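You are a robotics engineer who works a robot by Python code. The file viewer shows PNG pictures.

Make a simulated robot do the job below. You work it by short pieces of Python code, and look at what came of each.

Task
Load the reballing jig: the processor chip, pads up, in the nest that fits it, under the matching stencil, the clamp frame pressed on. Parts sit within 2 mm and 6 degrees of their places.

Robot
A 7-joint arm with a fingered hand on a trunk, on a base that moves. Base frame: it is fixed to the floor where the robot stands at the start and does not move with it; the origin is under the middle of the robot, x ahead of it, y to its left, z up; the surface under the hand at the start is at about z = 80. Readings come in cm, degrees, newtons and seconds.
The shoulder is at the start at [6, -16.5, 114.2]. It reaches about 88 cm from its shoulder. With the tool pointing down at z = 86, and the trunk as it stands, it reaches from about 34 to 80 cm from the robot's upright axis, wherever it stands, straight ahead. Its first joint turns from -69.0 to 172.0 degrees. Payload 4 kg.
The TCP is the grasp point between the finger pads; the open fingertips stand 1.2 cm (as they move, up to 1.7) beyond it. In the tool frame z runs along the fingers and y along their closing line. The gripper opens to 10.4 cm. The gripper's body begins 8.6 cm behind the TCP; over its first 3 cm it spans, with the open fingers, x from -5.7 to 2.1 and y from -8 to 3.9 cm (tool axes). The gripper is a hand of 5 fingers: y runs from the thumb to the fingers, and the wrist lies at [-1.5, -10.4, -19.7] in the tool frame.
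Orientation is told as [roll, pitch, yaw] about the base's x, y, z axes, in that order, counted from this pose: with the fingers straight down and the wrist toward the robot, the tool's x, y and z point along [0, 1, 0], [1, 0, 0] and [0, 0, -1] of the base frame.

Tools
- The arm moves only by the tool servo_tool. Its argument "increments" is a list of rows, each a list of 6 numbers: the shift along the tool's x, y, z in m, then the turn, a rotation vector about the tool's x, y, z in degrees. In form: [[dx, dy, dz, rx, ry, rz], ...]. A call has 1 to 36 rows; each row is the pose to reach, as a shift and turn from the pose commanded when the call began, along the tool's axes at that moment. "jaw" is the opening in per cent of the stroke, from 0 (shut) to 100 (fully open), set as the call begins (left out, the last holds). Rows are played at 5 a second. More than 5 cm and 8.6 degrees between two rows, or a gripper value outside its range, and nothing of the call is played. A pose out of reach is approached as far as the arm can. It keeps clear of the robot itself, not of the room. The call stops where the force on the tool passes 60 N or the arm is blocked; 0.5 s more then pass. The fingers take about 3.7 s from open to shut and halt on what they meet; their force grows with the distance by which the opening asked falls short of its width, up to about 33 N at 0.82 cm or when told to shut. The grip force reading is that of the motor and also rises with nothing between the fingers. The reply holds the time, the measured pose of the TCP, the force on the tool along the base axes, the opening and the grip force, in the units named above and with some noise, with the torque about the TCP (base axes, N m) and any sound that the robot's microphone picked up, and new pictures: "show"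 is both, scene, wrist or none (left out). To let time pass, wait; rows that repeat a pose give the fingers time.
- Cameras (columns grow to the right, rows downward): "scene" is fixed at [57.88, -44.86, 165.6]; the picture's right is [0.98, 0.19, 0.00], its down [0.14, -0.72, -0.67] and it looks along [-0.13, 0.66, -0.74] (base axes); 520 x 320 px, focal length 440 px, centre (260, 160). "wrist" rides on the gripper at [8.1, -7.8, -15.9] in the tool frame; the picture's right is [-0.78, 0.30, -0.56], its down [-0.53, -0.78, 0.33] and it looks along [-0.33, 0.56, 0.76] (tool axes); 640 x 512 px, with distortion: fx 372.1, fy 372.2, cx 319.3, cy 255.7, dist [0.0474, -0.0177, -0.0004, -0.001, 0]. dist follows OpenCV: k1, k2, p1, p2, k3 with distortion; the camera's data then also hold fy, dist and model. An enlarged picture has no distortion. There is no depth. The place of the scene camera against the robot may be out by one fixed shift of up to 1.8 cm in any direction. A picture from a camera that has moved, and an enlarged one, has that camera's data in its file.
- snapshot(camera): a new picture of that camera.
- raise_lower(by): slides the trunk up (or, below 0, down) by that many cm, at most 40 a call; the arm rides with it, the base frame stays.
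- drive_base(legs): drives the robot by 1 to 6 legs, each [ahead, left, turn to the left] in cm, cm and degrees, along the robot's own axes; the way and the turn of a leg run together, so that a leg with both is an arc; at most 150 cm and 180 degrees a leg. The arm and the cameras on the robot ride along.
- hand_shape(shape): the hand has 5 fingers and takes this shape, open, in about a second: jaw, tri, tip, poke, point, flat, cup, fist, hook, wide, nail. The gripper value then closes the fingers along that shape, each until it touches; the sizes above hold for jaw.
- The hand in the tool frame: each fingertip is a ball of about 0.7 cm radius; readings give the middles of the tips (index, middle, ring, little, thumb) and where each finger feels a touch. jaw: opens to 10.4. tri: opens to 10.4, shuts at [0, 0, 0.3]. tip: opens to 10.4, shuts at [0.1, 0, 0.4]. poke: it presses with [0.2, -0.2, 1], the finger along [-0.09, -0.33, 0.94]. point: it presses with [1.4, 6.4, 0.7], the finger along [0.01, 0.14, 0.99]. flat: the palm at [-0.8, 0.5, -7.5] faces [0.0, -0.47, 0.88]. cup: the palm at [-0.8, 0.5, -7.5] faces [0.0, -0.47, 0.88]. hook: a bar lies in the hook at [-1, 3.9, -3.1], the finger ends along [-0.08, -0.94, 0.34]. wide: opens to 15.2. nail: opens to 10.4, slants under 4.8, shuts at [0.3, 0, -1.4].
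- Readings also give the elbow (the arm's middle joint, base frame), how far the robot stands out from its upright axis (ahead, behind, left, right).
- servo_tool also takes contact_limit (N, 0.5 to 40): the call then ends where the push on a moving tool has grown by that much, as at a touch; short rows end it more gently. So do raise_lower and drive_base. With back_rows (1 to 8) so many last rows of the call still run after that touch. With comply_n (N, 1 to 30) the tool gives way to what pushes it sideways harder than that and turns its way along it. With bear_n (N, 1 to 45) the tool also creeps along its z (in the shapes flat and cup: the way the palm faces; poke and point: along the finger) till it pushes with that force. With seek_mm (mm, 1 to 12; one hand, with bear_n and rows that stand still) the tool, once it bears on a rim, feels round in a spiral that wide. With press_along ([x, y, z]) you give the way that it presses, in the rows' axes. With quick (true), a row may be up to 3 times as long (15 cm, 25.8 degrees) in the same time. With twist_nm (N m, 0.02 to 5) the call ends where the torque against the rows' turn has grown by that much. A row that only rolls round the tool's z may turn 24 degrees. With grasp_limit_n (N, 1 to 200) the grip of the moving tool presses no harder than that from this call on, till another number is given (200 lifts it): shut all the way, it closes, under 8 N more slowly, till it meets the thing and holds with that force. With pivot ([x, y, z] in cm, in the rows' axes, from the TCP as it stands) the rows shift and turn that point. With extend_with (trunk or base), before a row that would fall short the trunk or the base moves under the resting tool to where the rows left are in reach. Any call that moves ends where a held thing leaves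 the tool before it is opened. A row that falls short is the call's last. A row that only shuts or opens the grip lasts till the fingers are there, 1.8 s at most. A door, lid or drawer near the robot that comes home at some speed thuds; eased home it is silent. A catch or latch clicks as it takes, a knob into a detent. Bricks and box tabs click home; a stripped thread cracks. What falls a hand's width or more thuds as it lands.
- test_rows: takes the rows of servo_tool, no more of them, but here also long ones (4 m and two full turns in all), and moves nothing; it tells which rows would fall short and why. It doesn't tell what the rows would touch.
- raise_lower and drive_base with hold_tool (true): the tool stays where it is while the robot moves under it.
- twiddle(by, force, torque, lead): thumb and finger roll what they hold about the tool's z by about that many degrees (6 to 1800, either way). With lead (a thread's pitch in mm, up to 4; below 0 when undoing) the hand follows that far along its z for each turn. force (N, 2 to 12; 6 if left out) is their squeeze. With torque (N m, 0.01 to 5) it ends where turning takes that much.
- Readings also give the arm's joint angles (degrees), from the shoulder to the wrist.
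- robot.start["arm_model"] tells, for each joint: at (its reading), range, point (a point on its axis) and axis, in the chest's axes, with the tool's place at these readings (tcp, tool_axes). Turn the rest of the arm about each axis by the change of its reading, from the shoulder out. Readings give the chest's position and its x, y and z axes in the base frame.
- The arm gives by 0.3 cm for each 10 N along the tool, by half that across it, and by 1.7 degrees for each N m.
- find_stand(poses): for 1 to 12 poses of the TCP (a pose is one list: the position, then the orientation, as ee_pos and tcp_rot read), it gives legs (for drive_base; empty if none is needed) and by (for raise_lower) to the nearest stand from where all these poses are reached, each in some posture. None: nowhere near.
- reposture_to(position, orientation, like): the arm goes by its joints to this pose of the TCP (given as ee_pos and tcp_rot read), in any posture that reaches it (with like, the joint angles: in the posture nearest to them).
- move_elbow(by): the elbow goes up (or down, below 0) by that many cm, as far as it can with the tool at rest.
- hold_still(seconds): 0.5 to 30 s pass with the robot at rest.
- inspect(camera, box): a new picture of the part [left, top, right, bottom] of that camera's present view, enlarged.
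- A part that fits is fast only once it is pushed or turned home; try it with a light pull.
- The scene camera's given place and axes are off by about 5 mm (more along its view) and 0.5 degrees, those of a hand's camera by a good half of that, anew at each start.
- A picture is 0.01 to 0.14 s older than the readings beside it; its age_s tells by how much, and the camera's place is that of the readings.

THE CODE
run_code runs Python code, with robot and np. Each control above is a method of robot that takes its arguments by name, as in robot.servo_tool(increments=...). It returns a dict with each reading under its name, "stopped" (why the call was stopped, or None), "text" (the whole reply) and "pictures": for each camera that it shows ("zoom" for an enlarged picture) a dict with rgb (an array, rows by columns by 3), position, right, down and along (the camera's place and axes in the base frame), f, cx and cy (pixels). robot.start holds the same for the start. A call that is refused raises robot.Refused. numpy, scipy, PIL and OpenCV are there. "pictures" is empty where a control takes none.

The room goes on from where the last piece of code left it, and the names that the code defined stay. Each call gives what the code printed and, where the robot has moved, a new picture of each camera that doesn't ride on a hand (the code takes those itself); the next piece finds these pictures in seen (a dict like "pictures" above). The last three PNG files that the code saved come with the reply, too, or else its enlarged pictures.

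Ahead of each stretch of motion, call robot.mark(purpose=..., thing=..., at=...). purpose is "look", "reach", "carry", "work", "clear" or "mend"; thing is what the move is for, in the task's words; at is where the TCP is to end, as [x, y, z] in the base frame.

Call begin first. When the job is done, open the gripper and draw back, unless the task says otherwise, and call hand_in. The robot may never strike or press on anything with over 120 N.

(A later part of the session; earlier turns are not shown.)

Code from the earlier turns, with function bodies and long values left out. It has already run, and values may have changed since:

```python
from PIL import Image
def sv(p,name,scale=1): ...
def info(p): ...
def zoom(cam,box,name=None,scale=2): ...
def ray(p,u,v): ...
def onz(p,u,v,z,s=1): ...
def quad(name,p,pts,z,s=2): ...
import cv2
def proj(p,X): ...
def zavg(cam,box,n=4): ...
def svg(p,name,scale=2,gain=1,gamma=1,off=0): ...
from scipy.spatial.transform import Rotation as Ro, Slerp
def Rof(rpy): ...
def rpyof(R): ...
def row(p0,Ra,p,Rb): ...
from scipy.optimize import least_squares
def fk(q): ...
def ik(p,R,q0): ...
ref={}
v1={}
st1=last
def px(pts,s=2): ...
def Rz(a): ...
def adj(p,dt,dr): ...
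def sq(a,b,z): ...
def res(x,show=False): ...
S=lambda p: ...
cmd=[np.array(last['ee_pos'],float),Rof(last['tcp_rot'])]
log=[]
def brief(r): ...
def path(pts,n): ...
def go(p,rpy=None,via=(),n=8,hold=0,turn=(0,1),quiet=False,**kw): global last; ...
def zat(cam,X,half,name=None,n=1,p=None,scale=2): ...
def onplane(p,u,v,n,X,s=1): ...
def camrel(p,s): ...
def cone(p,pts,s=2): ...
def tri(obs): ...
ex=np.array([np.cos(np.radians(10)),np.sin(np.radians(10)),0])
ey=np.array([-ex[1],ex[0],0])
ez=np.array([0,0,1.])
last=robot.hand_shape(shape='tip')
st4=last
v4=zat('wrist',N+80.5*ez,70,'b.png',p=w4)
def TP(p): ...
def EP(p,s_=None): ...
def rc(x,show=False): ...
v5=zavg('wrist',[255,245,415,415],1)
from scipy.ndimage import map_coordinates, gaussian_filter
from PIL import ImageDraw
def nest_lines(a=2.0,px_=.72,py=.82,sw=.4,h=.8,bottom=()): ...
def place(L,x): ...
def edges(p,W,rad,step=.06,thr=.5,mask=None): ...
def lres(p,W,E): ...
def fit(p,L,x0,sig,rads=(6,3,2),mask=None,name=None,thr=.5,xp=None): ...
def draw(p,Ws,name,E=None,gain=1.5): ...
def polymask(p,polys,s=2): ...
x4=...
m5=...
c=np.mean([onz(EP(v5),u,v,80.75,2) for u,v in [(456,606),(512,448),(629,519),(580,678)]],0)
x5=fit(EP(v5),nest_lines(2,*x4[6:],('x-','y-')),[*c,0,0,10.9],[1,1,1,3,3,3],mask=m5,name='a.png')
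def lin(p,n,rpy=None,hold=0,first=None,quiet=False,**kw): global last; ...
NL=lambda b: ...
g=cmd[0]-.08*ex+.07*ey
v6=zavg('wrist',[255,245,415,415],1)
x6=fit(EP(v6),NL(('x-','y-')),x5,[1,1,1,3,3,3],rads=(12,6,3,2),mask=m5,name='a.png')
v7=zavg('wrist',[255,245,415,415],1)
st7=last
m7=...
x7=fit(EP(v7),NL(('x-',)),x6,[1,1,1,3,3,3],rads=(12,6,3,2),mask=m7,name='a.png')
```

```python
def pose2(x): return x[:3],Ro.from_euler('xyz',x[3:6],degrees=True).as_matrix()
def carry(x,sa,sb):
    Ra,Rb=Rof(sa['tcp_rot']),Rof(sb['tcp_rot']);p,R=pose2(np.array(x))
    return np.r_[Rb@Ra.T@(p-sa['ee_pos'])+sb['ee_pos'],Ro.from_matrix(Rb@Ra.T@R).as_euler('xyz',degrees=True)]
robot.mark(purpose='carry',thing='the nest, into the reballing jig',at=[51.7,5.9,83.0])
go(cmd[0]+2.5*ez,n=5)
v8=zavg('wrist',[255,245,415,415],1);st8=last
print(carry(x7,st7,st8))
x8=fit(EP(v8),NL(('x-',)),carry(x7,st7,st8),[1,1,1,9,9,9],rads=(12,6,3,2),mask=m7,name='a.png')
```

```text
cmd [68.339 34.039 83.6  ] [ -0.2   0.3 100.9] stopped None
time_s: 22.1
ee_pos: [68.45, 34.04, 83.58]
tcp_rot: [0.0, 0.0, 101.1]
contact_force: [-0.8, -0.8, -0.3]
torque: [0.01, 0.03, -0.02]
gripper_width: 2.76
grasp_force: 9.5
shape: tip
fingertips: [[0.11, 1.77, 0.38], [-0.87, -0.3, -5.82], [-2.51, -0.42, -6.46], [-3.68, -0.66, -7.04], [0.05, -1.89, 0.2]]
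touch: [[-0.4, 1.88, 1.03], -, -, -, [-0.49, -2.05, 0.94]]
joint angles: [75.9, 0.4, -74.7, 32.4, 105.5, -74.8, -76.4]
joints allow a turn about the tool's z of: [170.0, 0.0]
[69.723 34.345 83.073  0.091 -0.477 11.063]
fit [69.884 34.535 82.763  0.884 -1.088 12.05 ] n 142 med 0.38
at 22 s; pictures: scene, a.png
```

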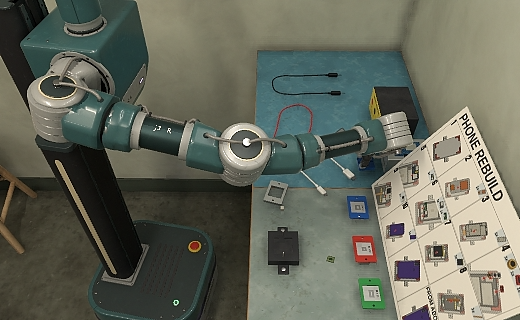

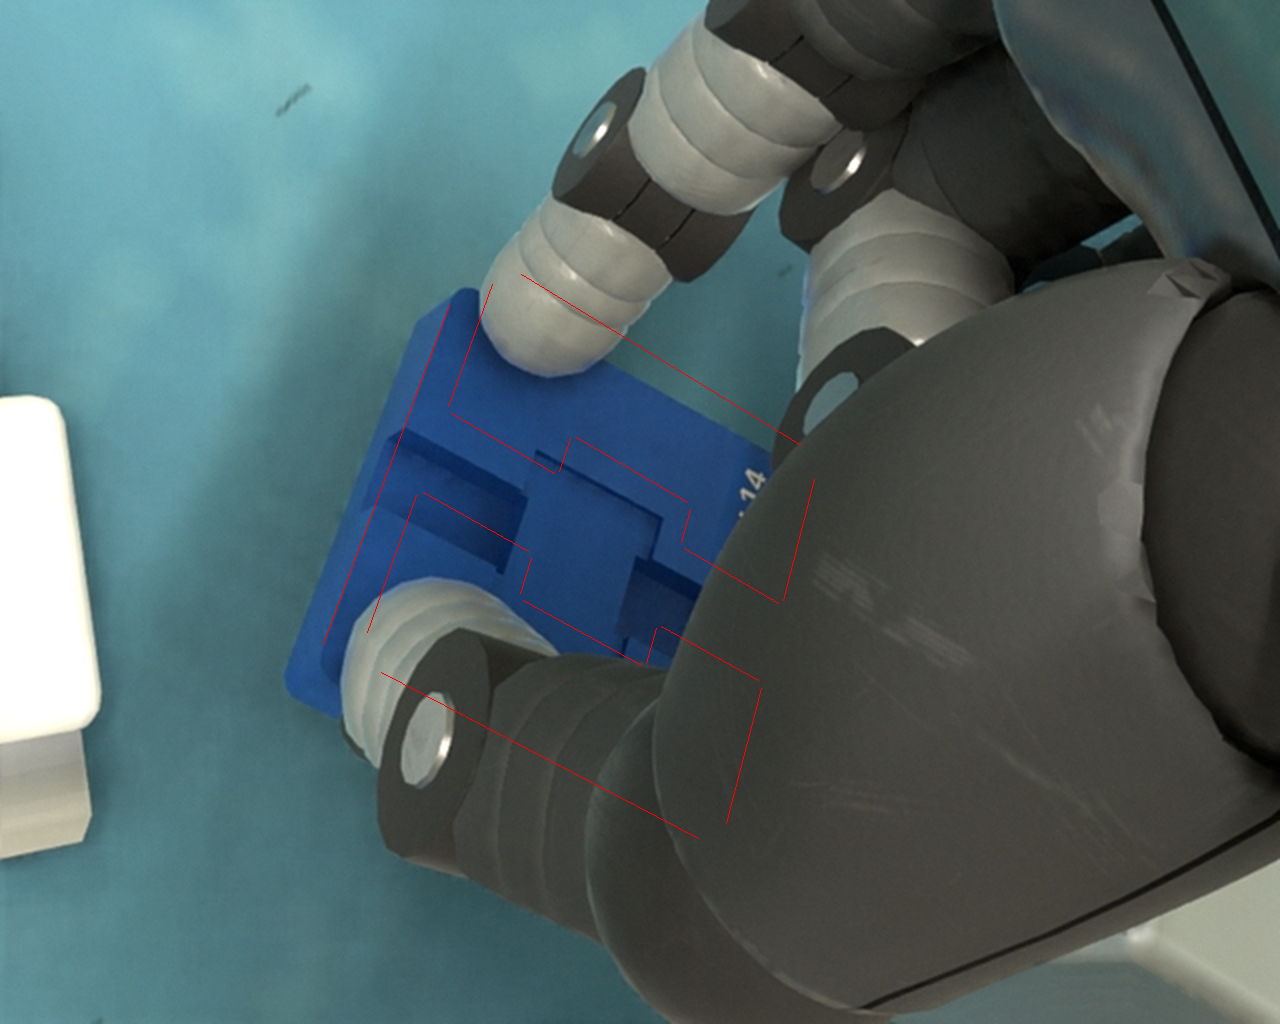

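```python
def pnp(p,X,uv,x0,sig=(9,9,9,9,9,30)):
    X=np.array(X,float);x0=np.array(x0,float)
    return least_squares(lambda x:np.r_[(proj(p,place(X,x))-px(uv)).ravel(),(x-x0)/sig],x0).x
x8=pnp(EP(v8),[[-.725,.825,0],[.725,.825,0],[-2,.4,0],[-1.94,-1.94,-.8],[-1.94,1.94,0]],[(535,450),(664,517),(406,428),(286,688),(463,288)],carry(x7,st7,st8));print(x8)
m8=polymask(v5,[[(335,720),(340,630),(400,570),(490,575),(560,645),(660,660),(690,590),(750,490),(770,440),(1280,200),(1280,1024),(250,1024)],[(475,250),(475,330),(520,380),(590,380),(640,330),(700,150)]])
x8=fit(EP(v8),NL(('x-',)),x8,[1,1,1,9,9,9],rads=(6,3,2),mask=m8,name='a.png')
def intool(x,s_=None):
    s_=s_ or last;R=Rof(s_['tcp_rot']);return R.T@(x[:3]-s_['ee_pos'])
print(intool(x8),intool(x7,st7))
z=zat('scene',x8[:3],30,'b.png')
```

```text
[69.735 34.295 82.604  0.046 -5.504 11.944]
fit [69.708 34.276 82.651 -0.9   -5.969 11.476] n 217 med 0.01
[-1.279 -0.01   0.929] [-1.308  0.054  0.507]
at 22 s; pictures: a.png, b.png
```

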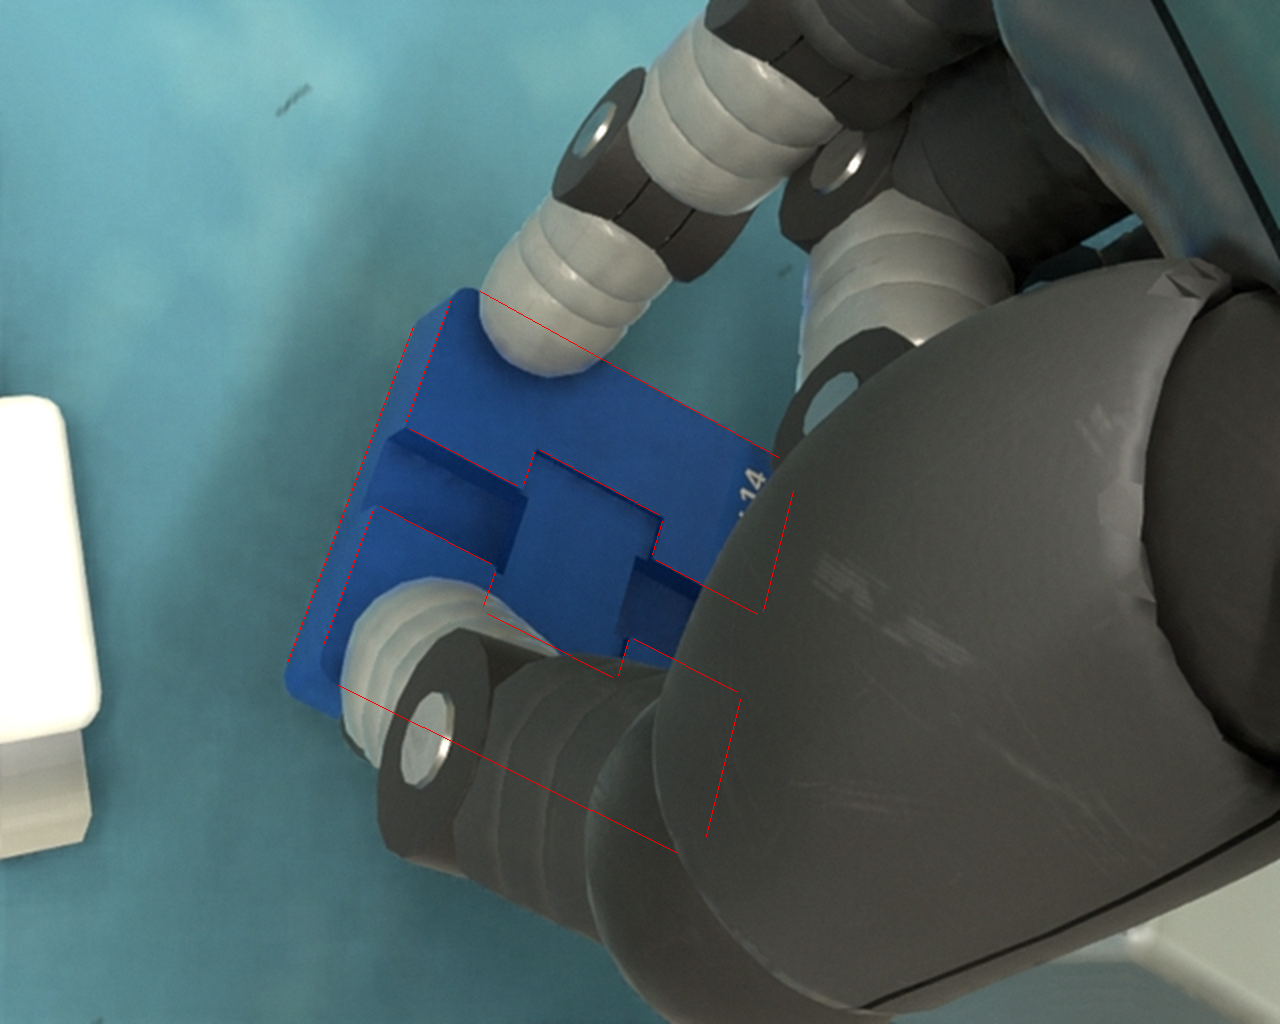

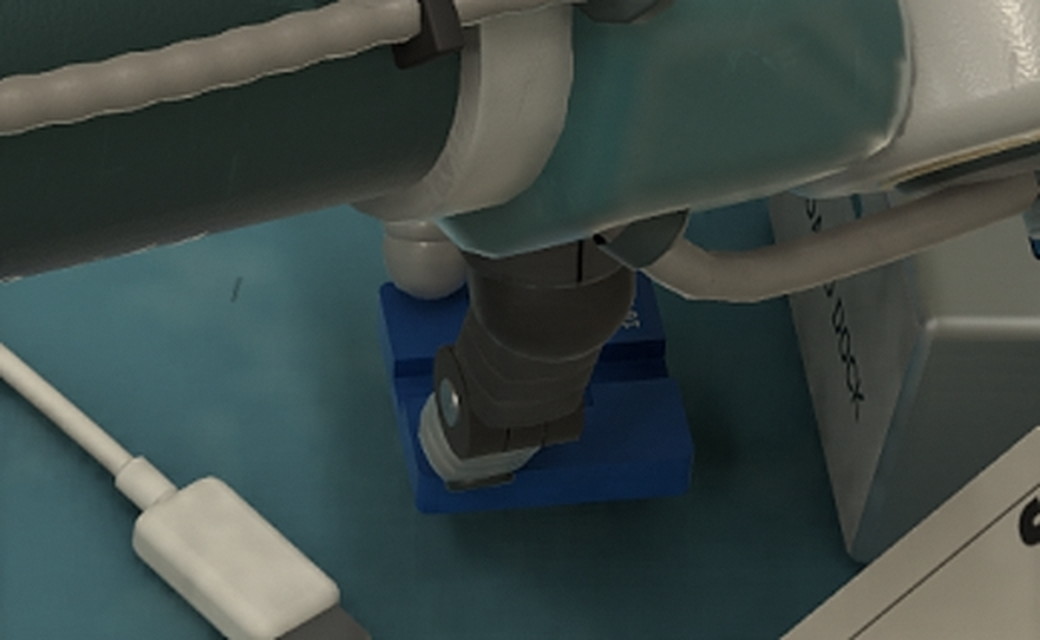

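```python
last=robot.hold_still(seconds=1.0);brief(last)
v9=zavg('wrist',[255,245,415,415],1);st9=last
x9=fit(EP(v9),NL(('x-',)),carry(x8,st8,st9),[1,1,1,9,9,9],rads=(6,3,2),mask=m8,name='a.png');print(intool(x9))
```

```text
time_s: 23.1
ee_pos: [68.43, 34.04, 83.55]
tcp_rot: [0.0, 0.0, 101.1]
contact_force: [0.7, -0.9, 0.3]
mean force: [0.04, 0.31, -0.3]
torque: [0.03, -0.01, 0.03]
gripper_width: 2.76
grasp_force: 9.9
shape: tip
fingertips: [[0.12, 1.9, 0.39], [-0.87, -0.3, -5.82], [-2.51, -0.42, -6.46], [-3.68, -0.66, -7.04], [0.05, -1.89, 0.2]]
touch: [[-0.34, 1.9, 1.13], -, -, -, [-0.56, -2.05, 1.08]]
joint angles: [75.9, 0.4, -74.7, 32.4, 105.5, -74.8, -76.4]
fit [69.682 34.276 82.645 -1.156 -6.639 11.481] n 215 med 0.02
[-1.274 -0.009  0.905]
at 23 s; pictures: scene, a.png
```

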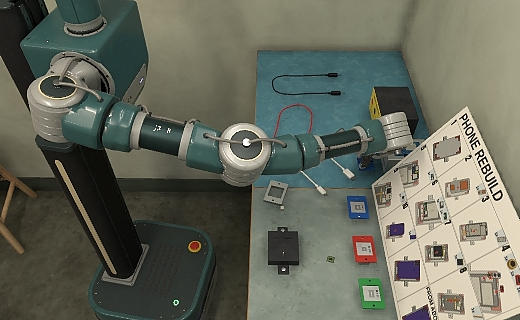

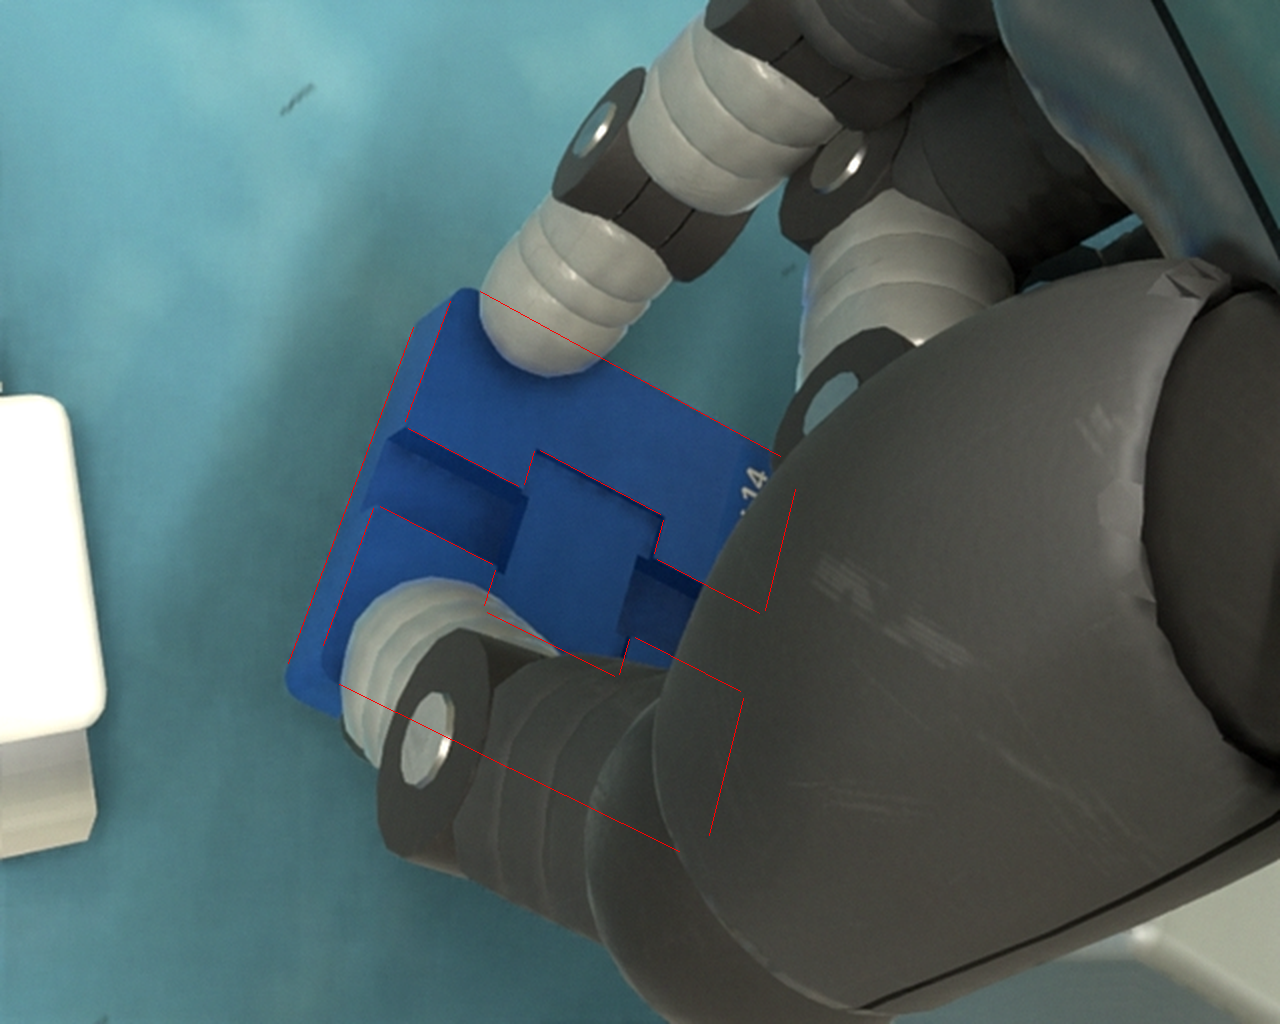

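```python
go([58.3,15.5,83.3],[-0.2,0.3,100],n=13)
v10=zavg('wrist',[255,245,415,415],1);st10=last
x10=fit(EP(v10),NL(('x-',)),carry(x9,st9,st10),[1,1,1,9,9,9],rads=(8,5,3,2),mask=m8,name='a.png');print(intool(x10))
w10=robot.snapshot(camera='wrist')['pictures']['wrist'];sv(w10,'b.png',1.5)
```

```text
cmd [58.3 15.5 83.3] [ -0.2   0.3 100. ] stopped None
time_s: 26.7
ee_pos: [58.4, 15.57, 83.35]
tcp_rot: [-0.3, 0.1, 100.2]
contact_force: [0.1, 0.2, -0.6]
torque: [0.01, 0.02, 0.0]
gripper_width: 2.78
grasp_force: 10.0
shape: tip
fingertips: [[0.12, 1.9, 0.39], [-0.87, -0.3, -5.82], [-2.51, -0.42, -6.46], [-3.68, -0.66, -7.04], [0.05, -1.89, 0.2]]
touch: [[-0.43, 1.94, 1.05], -, -, -, [-0.54, -1.98, 1.01]]
joint angles: [68.1, 40.7, -74.6, 82.1, 106.9, -71.3, -66.8]
joints allow a turn about the tool's z of: [210.0, -120.0]
fit [59.669 15.815 82.414 -0.789 -7.035 10.658] n 216 med 0.0
[-1.288  0.018  0.943]
at 27 s; pictures: scene, a.png, b.png
```

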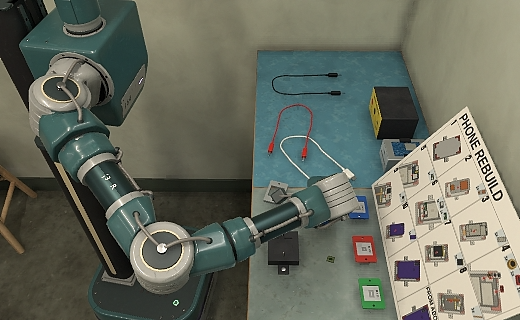

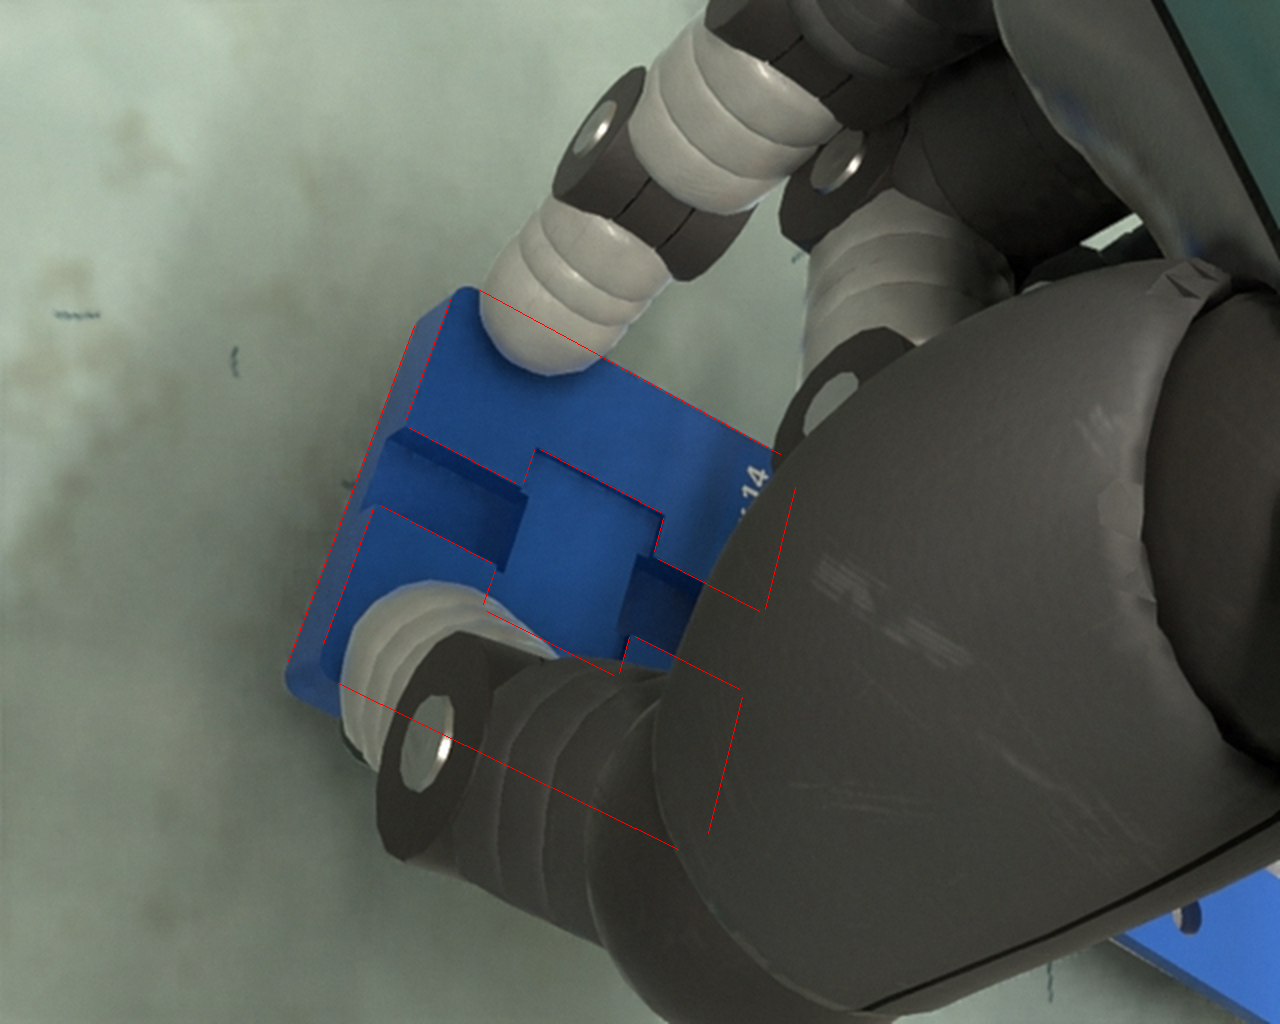

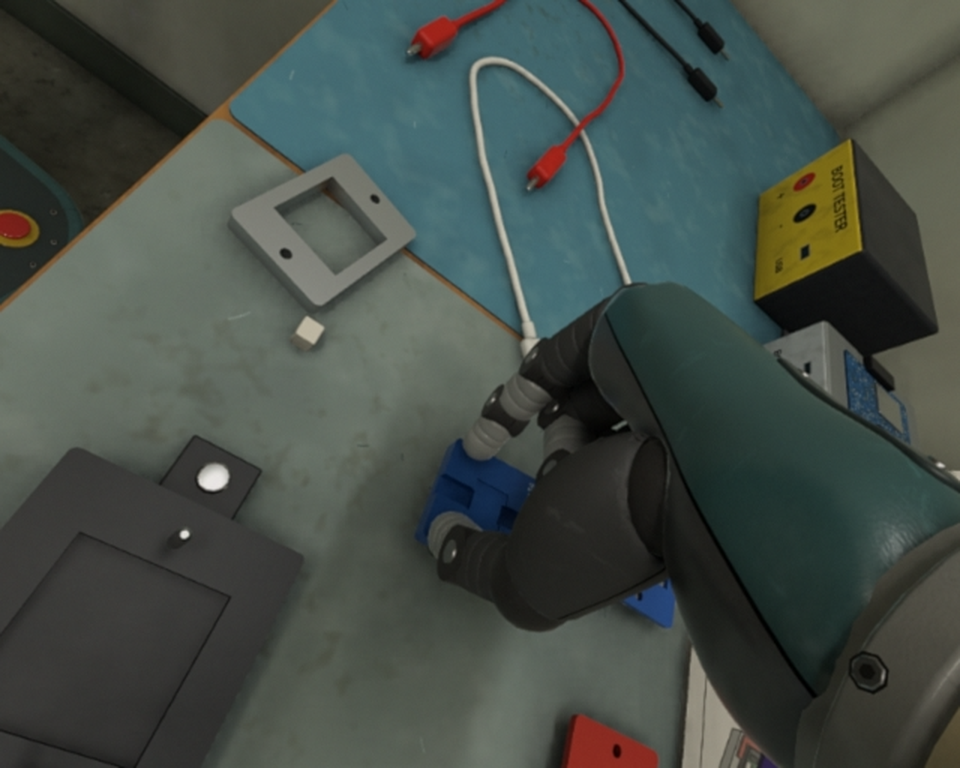

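```python
def rect(a,b,z,m=.05): return [[[-a+m,b,z],[a-m,b,z]],[[a,b-m,z],[a,-b+m,z]],[[a-m,-b,z],[-a+m,-b,z]],[[-a,-b+m,z],[-a,b-m,z]]]
def circ(c,r,n=8):
    t=np.linspace(0,2*np.pi,n+1);r=r*(1+(np.pi/n)**2/3);P=np.c_[r*np.cos(t),r*np.sin(t),0*t]+c;return [[P[i],P[i+1]] for i in range(n)]
def jig_lines(rw=2.035,a=3.4,b=3.8,ph=1.56,pr=.11,pd=2.7):
    return np.array(rect(rw,rw,0)+rect(a,b,0,.3)+circ([0,pd,ph],pr)+circ([0,-pd,ph],pr),float)
xj1=pnp(EP(v1['jig'],st1),sq(2.035,2.035,0),[(276,693),(495,259),(929,381),(759,798)],[53,6,81.8,0,0,10],(9,9,9,.1,.1,30))
xj1=fit(EP(v1['jig'],st1),lambda rw,a,ph,pr,pd:jig_lines(rw,a,3.8,ph,pr,pd),[*xj1,2.035,3.4,1.56,.11,2.7],[1,1,1,1,1,3,.1,.1,.2,.05,.1],name='a.png')
vj10=zavg('wrist',[0,285,230,512],2)
xj=pnp(EP(w10),sq(2.035,2.035,0)[:3],np.array([(78,532),(230,596),(134,767)])/1.5*2,[53,6,81.8,0,0,10],(9,9,9,.1,.1,30))
xj10=fit(EP(vj10),lambda rw,a,ph,pr,pd:jig_lines(rw,a,3.8,ph,pr,pd),[*xj,*xj1[6:]],[1,1,1,1,1,3,.1,.1,.2,.05,.1],name='b.png')
vfr10=zavg('wrist',[140,90,300,218],1);sv(vfr10,'c.png',2)
xjs=fit(S(ref['jig']),lambda rw,a,ph,pr,pd:jig_lines(rw,a,3.8,ph,pr,pd),[53.008,5.959,81.88,0,0,10.1,*xj1[6:]],[1,1,1,1,1,3,.1,.1,.2,.05,.1],rads=(4,3,2))
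```

```text
fit [52.562  6.262 81.837 -0.396  0.192  9.898  2.035  3.404  1.486  0.091
  2.702] n 737 med 0.02
fit [52.641  6.469 81.837 -1.003 -1.911  9.755  2.014  3.414  1.566  0.091
  2.677] n 469 med 0.21
fit [52.981  6.114 81.628 -0.245 -0.062 10.09   2.029  3.398  1.549  0.087
  2.7  ] n 735 med 0.24
at 27 s; pictures: a.png, b.png, c.png
```

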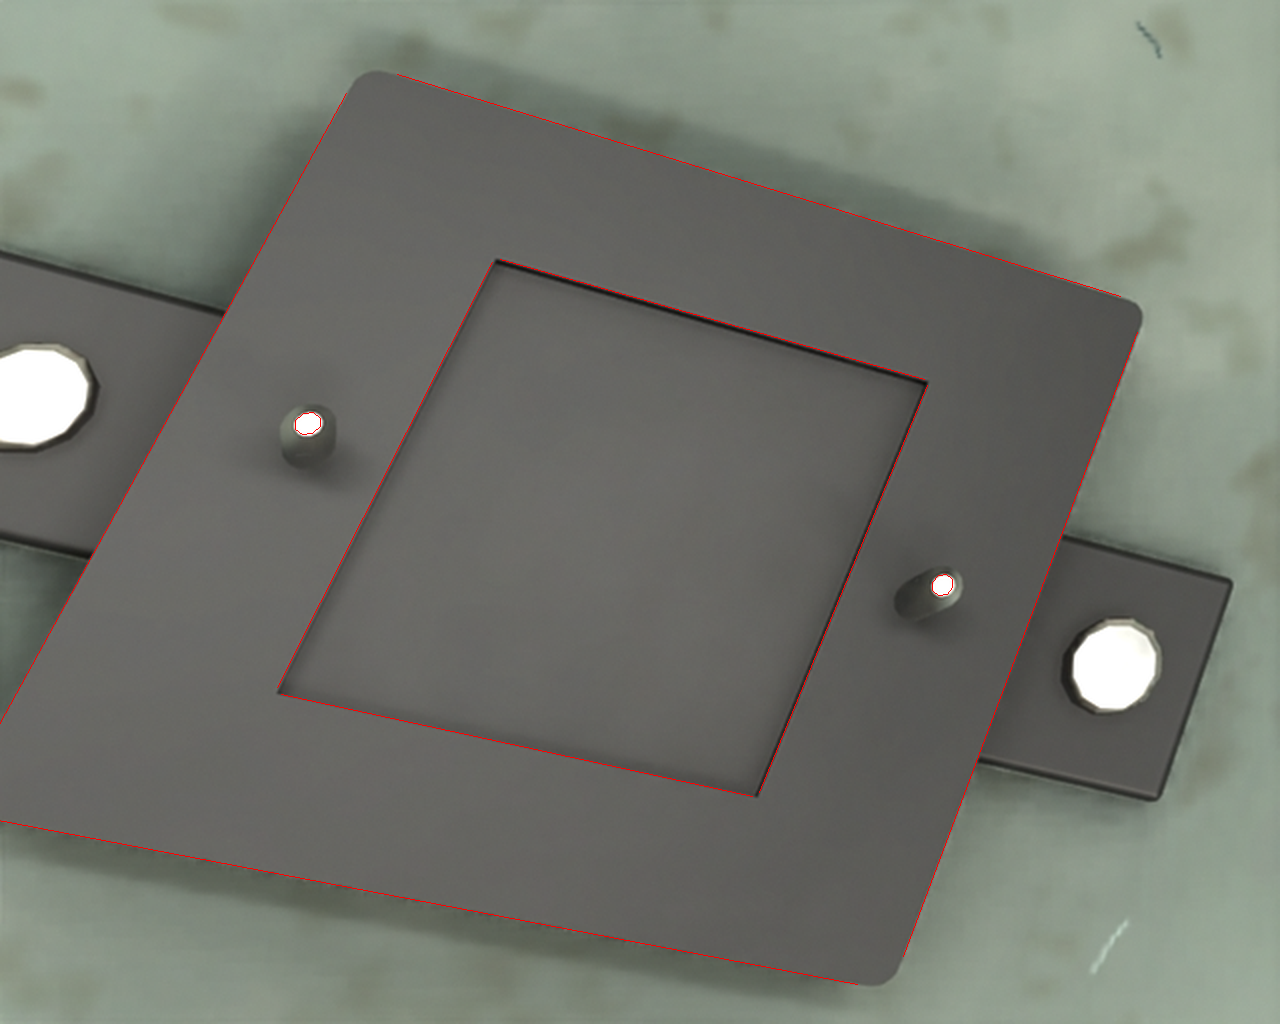

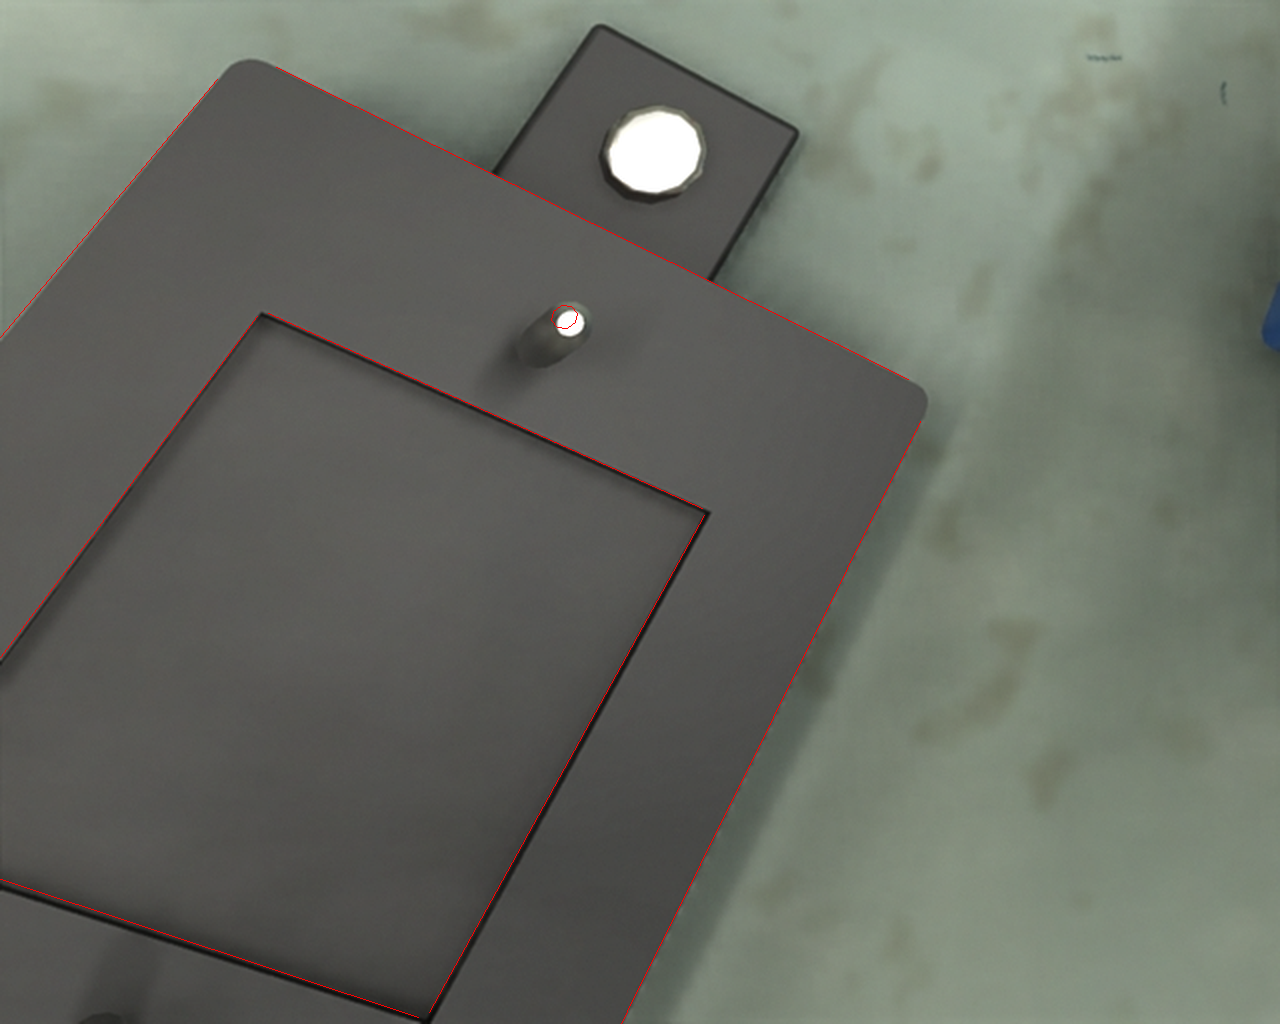

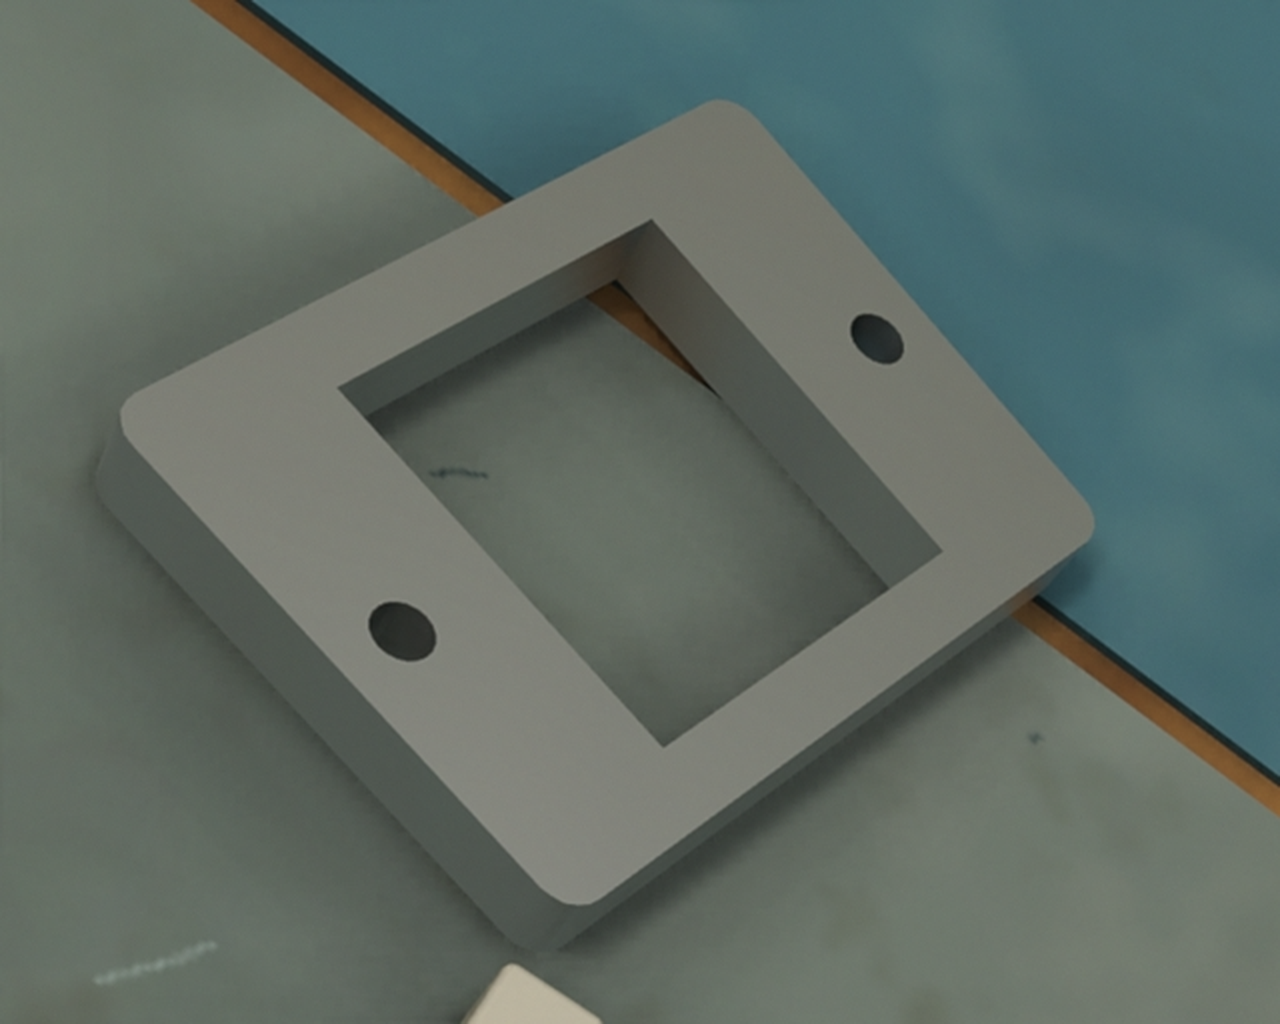

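```python
def JL(floor=(),d=.3,rw=2.035):
    L=list(jig_lines(rw,3.4,3.8,1.5,.091,2.7));r=rect(rw,rw,-d,.3)
    for k in floor: L.append(np.array(r[['y+','x+','y-','x-'].index(k)]))
    return np.array(L)
xj=pnp(EP(vj10),np.r_[sq(2.035,2.035,0)[:2],[[0,2.7,1.5]]],[(260,311),(711,512),(570,322)],[53,6,81.8,0,0,10],(9,9,9,.2,.2,30))
xj10=fit(EP(vj10),lambda d,rw:JL(('y+','x+','y-'),d,rw),[*xj,.3,2.035],[1,1,1,1,1,3,.1,.05],rads=(3,2,2))
def target(xo,xt,s_=None):
    "commanded pose that brings the held thing from pose xo to xt"
    s_=s_ or last;po,Rq=pose2(np.array(xo));pt_,Rt_=pose2(np.array(xt,float));D=Rt_@Rq.T;e=np.array(s_['ee_pos'])
    return cmd[0]+(pt_+D@(e-po))-e,D@cmd[1]
def above(xj,h): 
    p,R=pose2(np.array(xj));return np.r_[p+R[:,2]*h,xj[3:6]]
p,R=target(x10,above(xj10,1.35));print(p,rpyof(R))
print(robot.test_rows(increments=[row(cmd[0],cmd[1],p+2*ez,R),row(cmd[0],cmd[1],p-1*ez,R)])['text'])
if abs(xj10[3])<1 and abs(xj10[4])<1:
    robot.mark(purpose='carry',thing='the nest, into the reballing jig',at=[float(p[0]),float(p[1]),float(p[2]-.85)])
    go(p,R,via=[[57,13.8,86.8],[p[0],p[1],86.8],[p[0],p[1],85.5]],n=14)
    st11=last;v11=zavg('wrist',[225,225,445,445],2)
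    def remask(m,pa,pb):
        k=pb['f']/pa['f'];A=np.array([[k,0,pb['cx']-k*pa['cx']],[0,k,pb['cy']-k*pa['cy']]])
        return cv2.warpAffine(m.astype('uint8'),A,pb['rgb'].shape[1::-1],flags=cv2.INTER_NEAREST,borderMode=cv2.BORDER_REPLICATE)>0
    m11=remask(m8,v5,v11)
    x11=fit(EP(v11),NL(('x-',)),carry(x10,st10,st11),[1,1,1,9,9,9],rads=(5,3,2),mask=m11);print(intool(x11))
    draw(EP(v11),[place(NL(('x-',)),x11),place(JL(),xj10)],'a.png',gain=2)
```

```text
fit [52.674  6.449 81.884 -0.066 -0.337 10.044  0.315  2.03 ] n 630 med 0.02
[51.413  6.155 84.264] [ 6.505 -0.349 99.43 ]
every row is in reach
fingertips at the last pose, as now bent (base frame): [[51.0, 8.0, 82.8], [53.1, 6.1, 88.9], [54.7, 6.3, 89.4], [56.0, 6.3, 89.7], [51.7, 4.3, 83.0]]
cmd [51.413  6.155 84.264] [ 6.505 -0.349 99.43 ] stopped None
time_s: 29.8
ee_pos: [51.45, 6.17, 84.22]
tcp_rot: [6.4, -0.4, 99.7]
contact_force: [0.6, 0.7, -0.8]
torque: [0.02, -0.01, 0.0]
gripper_width: 2.78
grasp_force: 9.8
shape: tip
fingertips: [[0.12, 1.9, 0.39], [-0.87, -0.3, -5.82], [-2.51, -0.42, -6.46], [-3.68, -0.66, -7.04], [0.05, -1.89, 0.2]]
touch: [[-0.43, 1.92, 1.04], -, -, -, [-0.47, -1.98, 1.01]]
joint angles: [65.5, 56.1, -73.1, 91.4, 113.4, -77.5, -69.1]
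joints allow a turn about the tool's z of: [210.0, -120.0]
fit [52.585  6.375 83.181 -0.131  0.312 10.183] n 216 med 0.01
[-1.262  0.003  0.904]
at 30 s; pictures: scene, a.png
```

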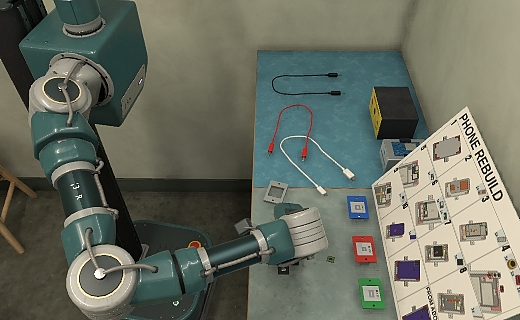

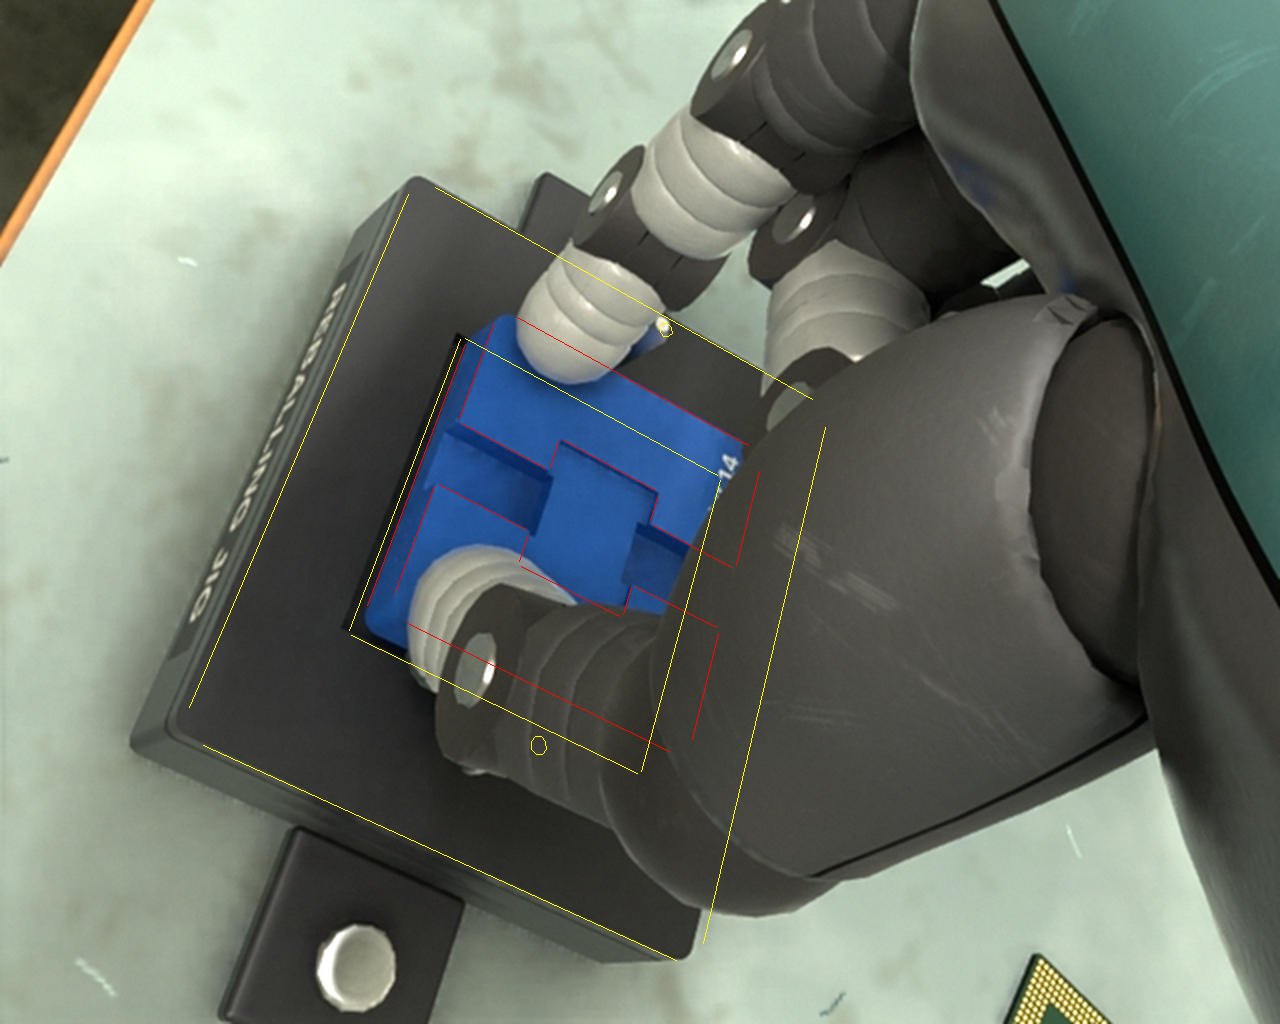

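```python
hand_nest=[[(468,335),(500,305),(525,270),(580,170),(700,50),(760,0),(1280,0),(1280,1024),(1150,720),(800,925),(690,915),(610,840),(430,770),(400,660),(360,635),(362,605)]]
mj=polymask(v11,hand_nest)&~polymask(v11,[[(652,312),(680,316),(755,355),(750,395),(660,345)]])
def JL2(h=2.,bottom=('x-','y-'),rw=2.032):
    L=list(JL(rw=rw));r=rect(3.4,3.8,-h,.4)
    for k in bottom:
        l=np.array(r[['y+','x+','y-','x-'].index(k)])
        if k[0]=='x': L.append(l)
        else: L+=[np.array([l[0],l[0]+.2*(l[1]-l[0])]),np.array([l[1],l[1]+.2*(l[0]-l[1])])]
    return np.array(L)
xj11=fit(EP(v11),lambda h:JL2(h),[*xj10[:6]-np.r_[.08*ex,0,0,0],1.9],[1,1,1,1,1,3,.2],rads=(6,4,2,2),mask=mj,name='a.png')
def rel(xo,xj):
    p,R=pose2(np.array(xj));po,Rq=pose2(np.array(xo));return np.r_[R.T@(po-p),Ro.from_matrix(R.T@Rq).as_euler('xyz',degrees=True)]
print('nest in jig',rel(x11,xj11))
v11b=zavg('wrist',[265,280,375,380],2)
x11b=fit(EP(v11b),NL(('x-',)),x11,[1,1,1,9,9,9],rads=(5,3,2),mask=remask(m8,v5,v11b));print('nest in jig',rel(x11b,xj11))
draw(EP(v11b),[place(NL(('x-','y-')),x11b),place(JL(),xj11)],'b.png',gain=3)
```

```text
fit [52.562  6.44  81.904  0.067 -0.316  9.825  1.832] n 515 med 0.02
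nest in jig [ 0.019 -0.067  1.277 -0.196  0.628  0.357]
fit [52.602  6.39  83.147 -0.103  0.304 10.167] n 217 med 0.01
nest in jig [ 0.038 -0.054  1.243 -0.168  0.621  0.341]
at 30 s; pictures: a.png, b.png
```

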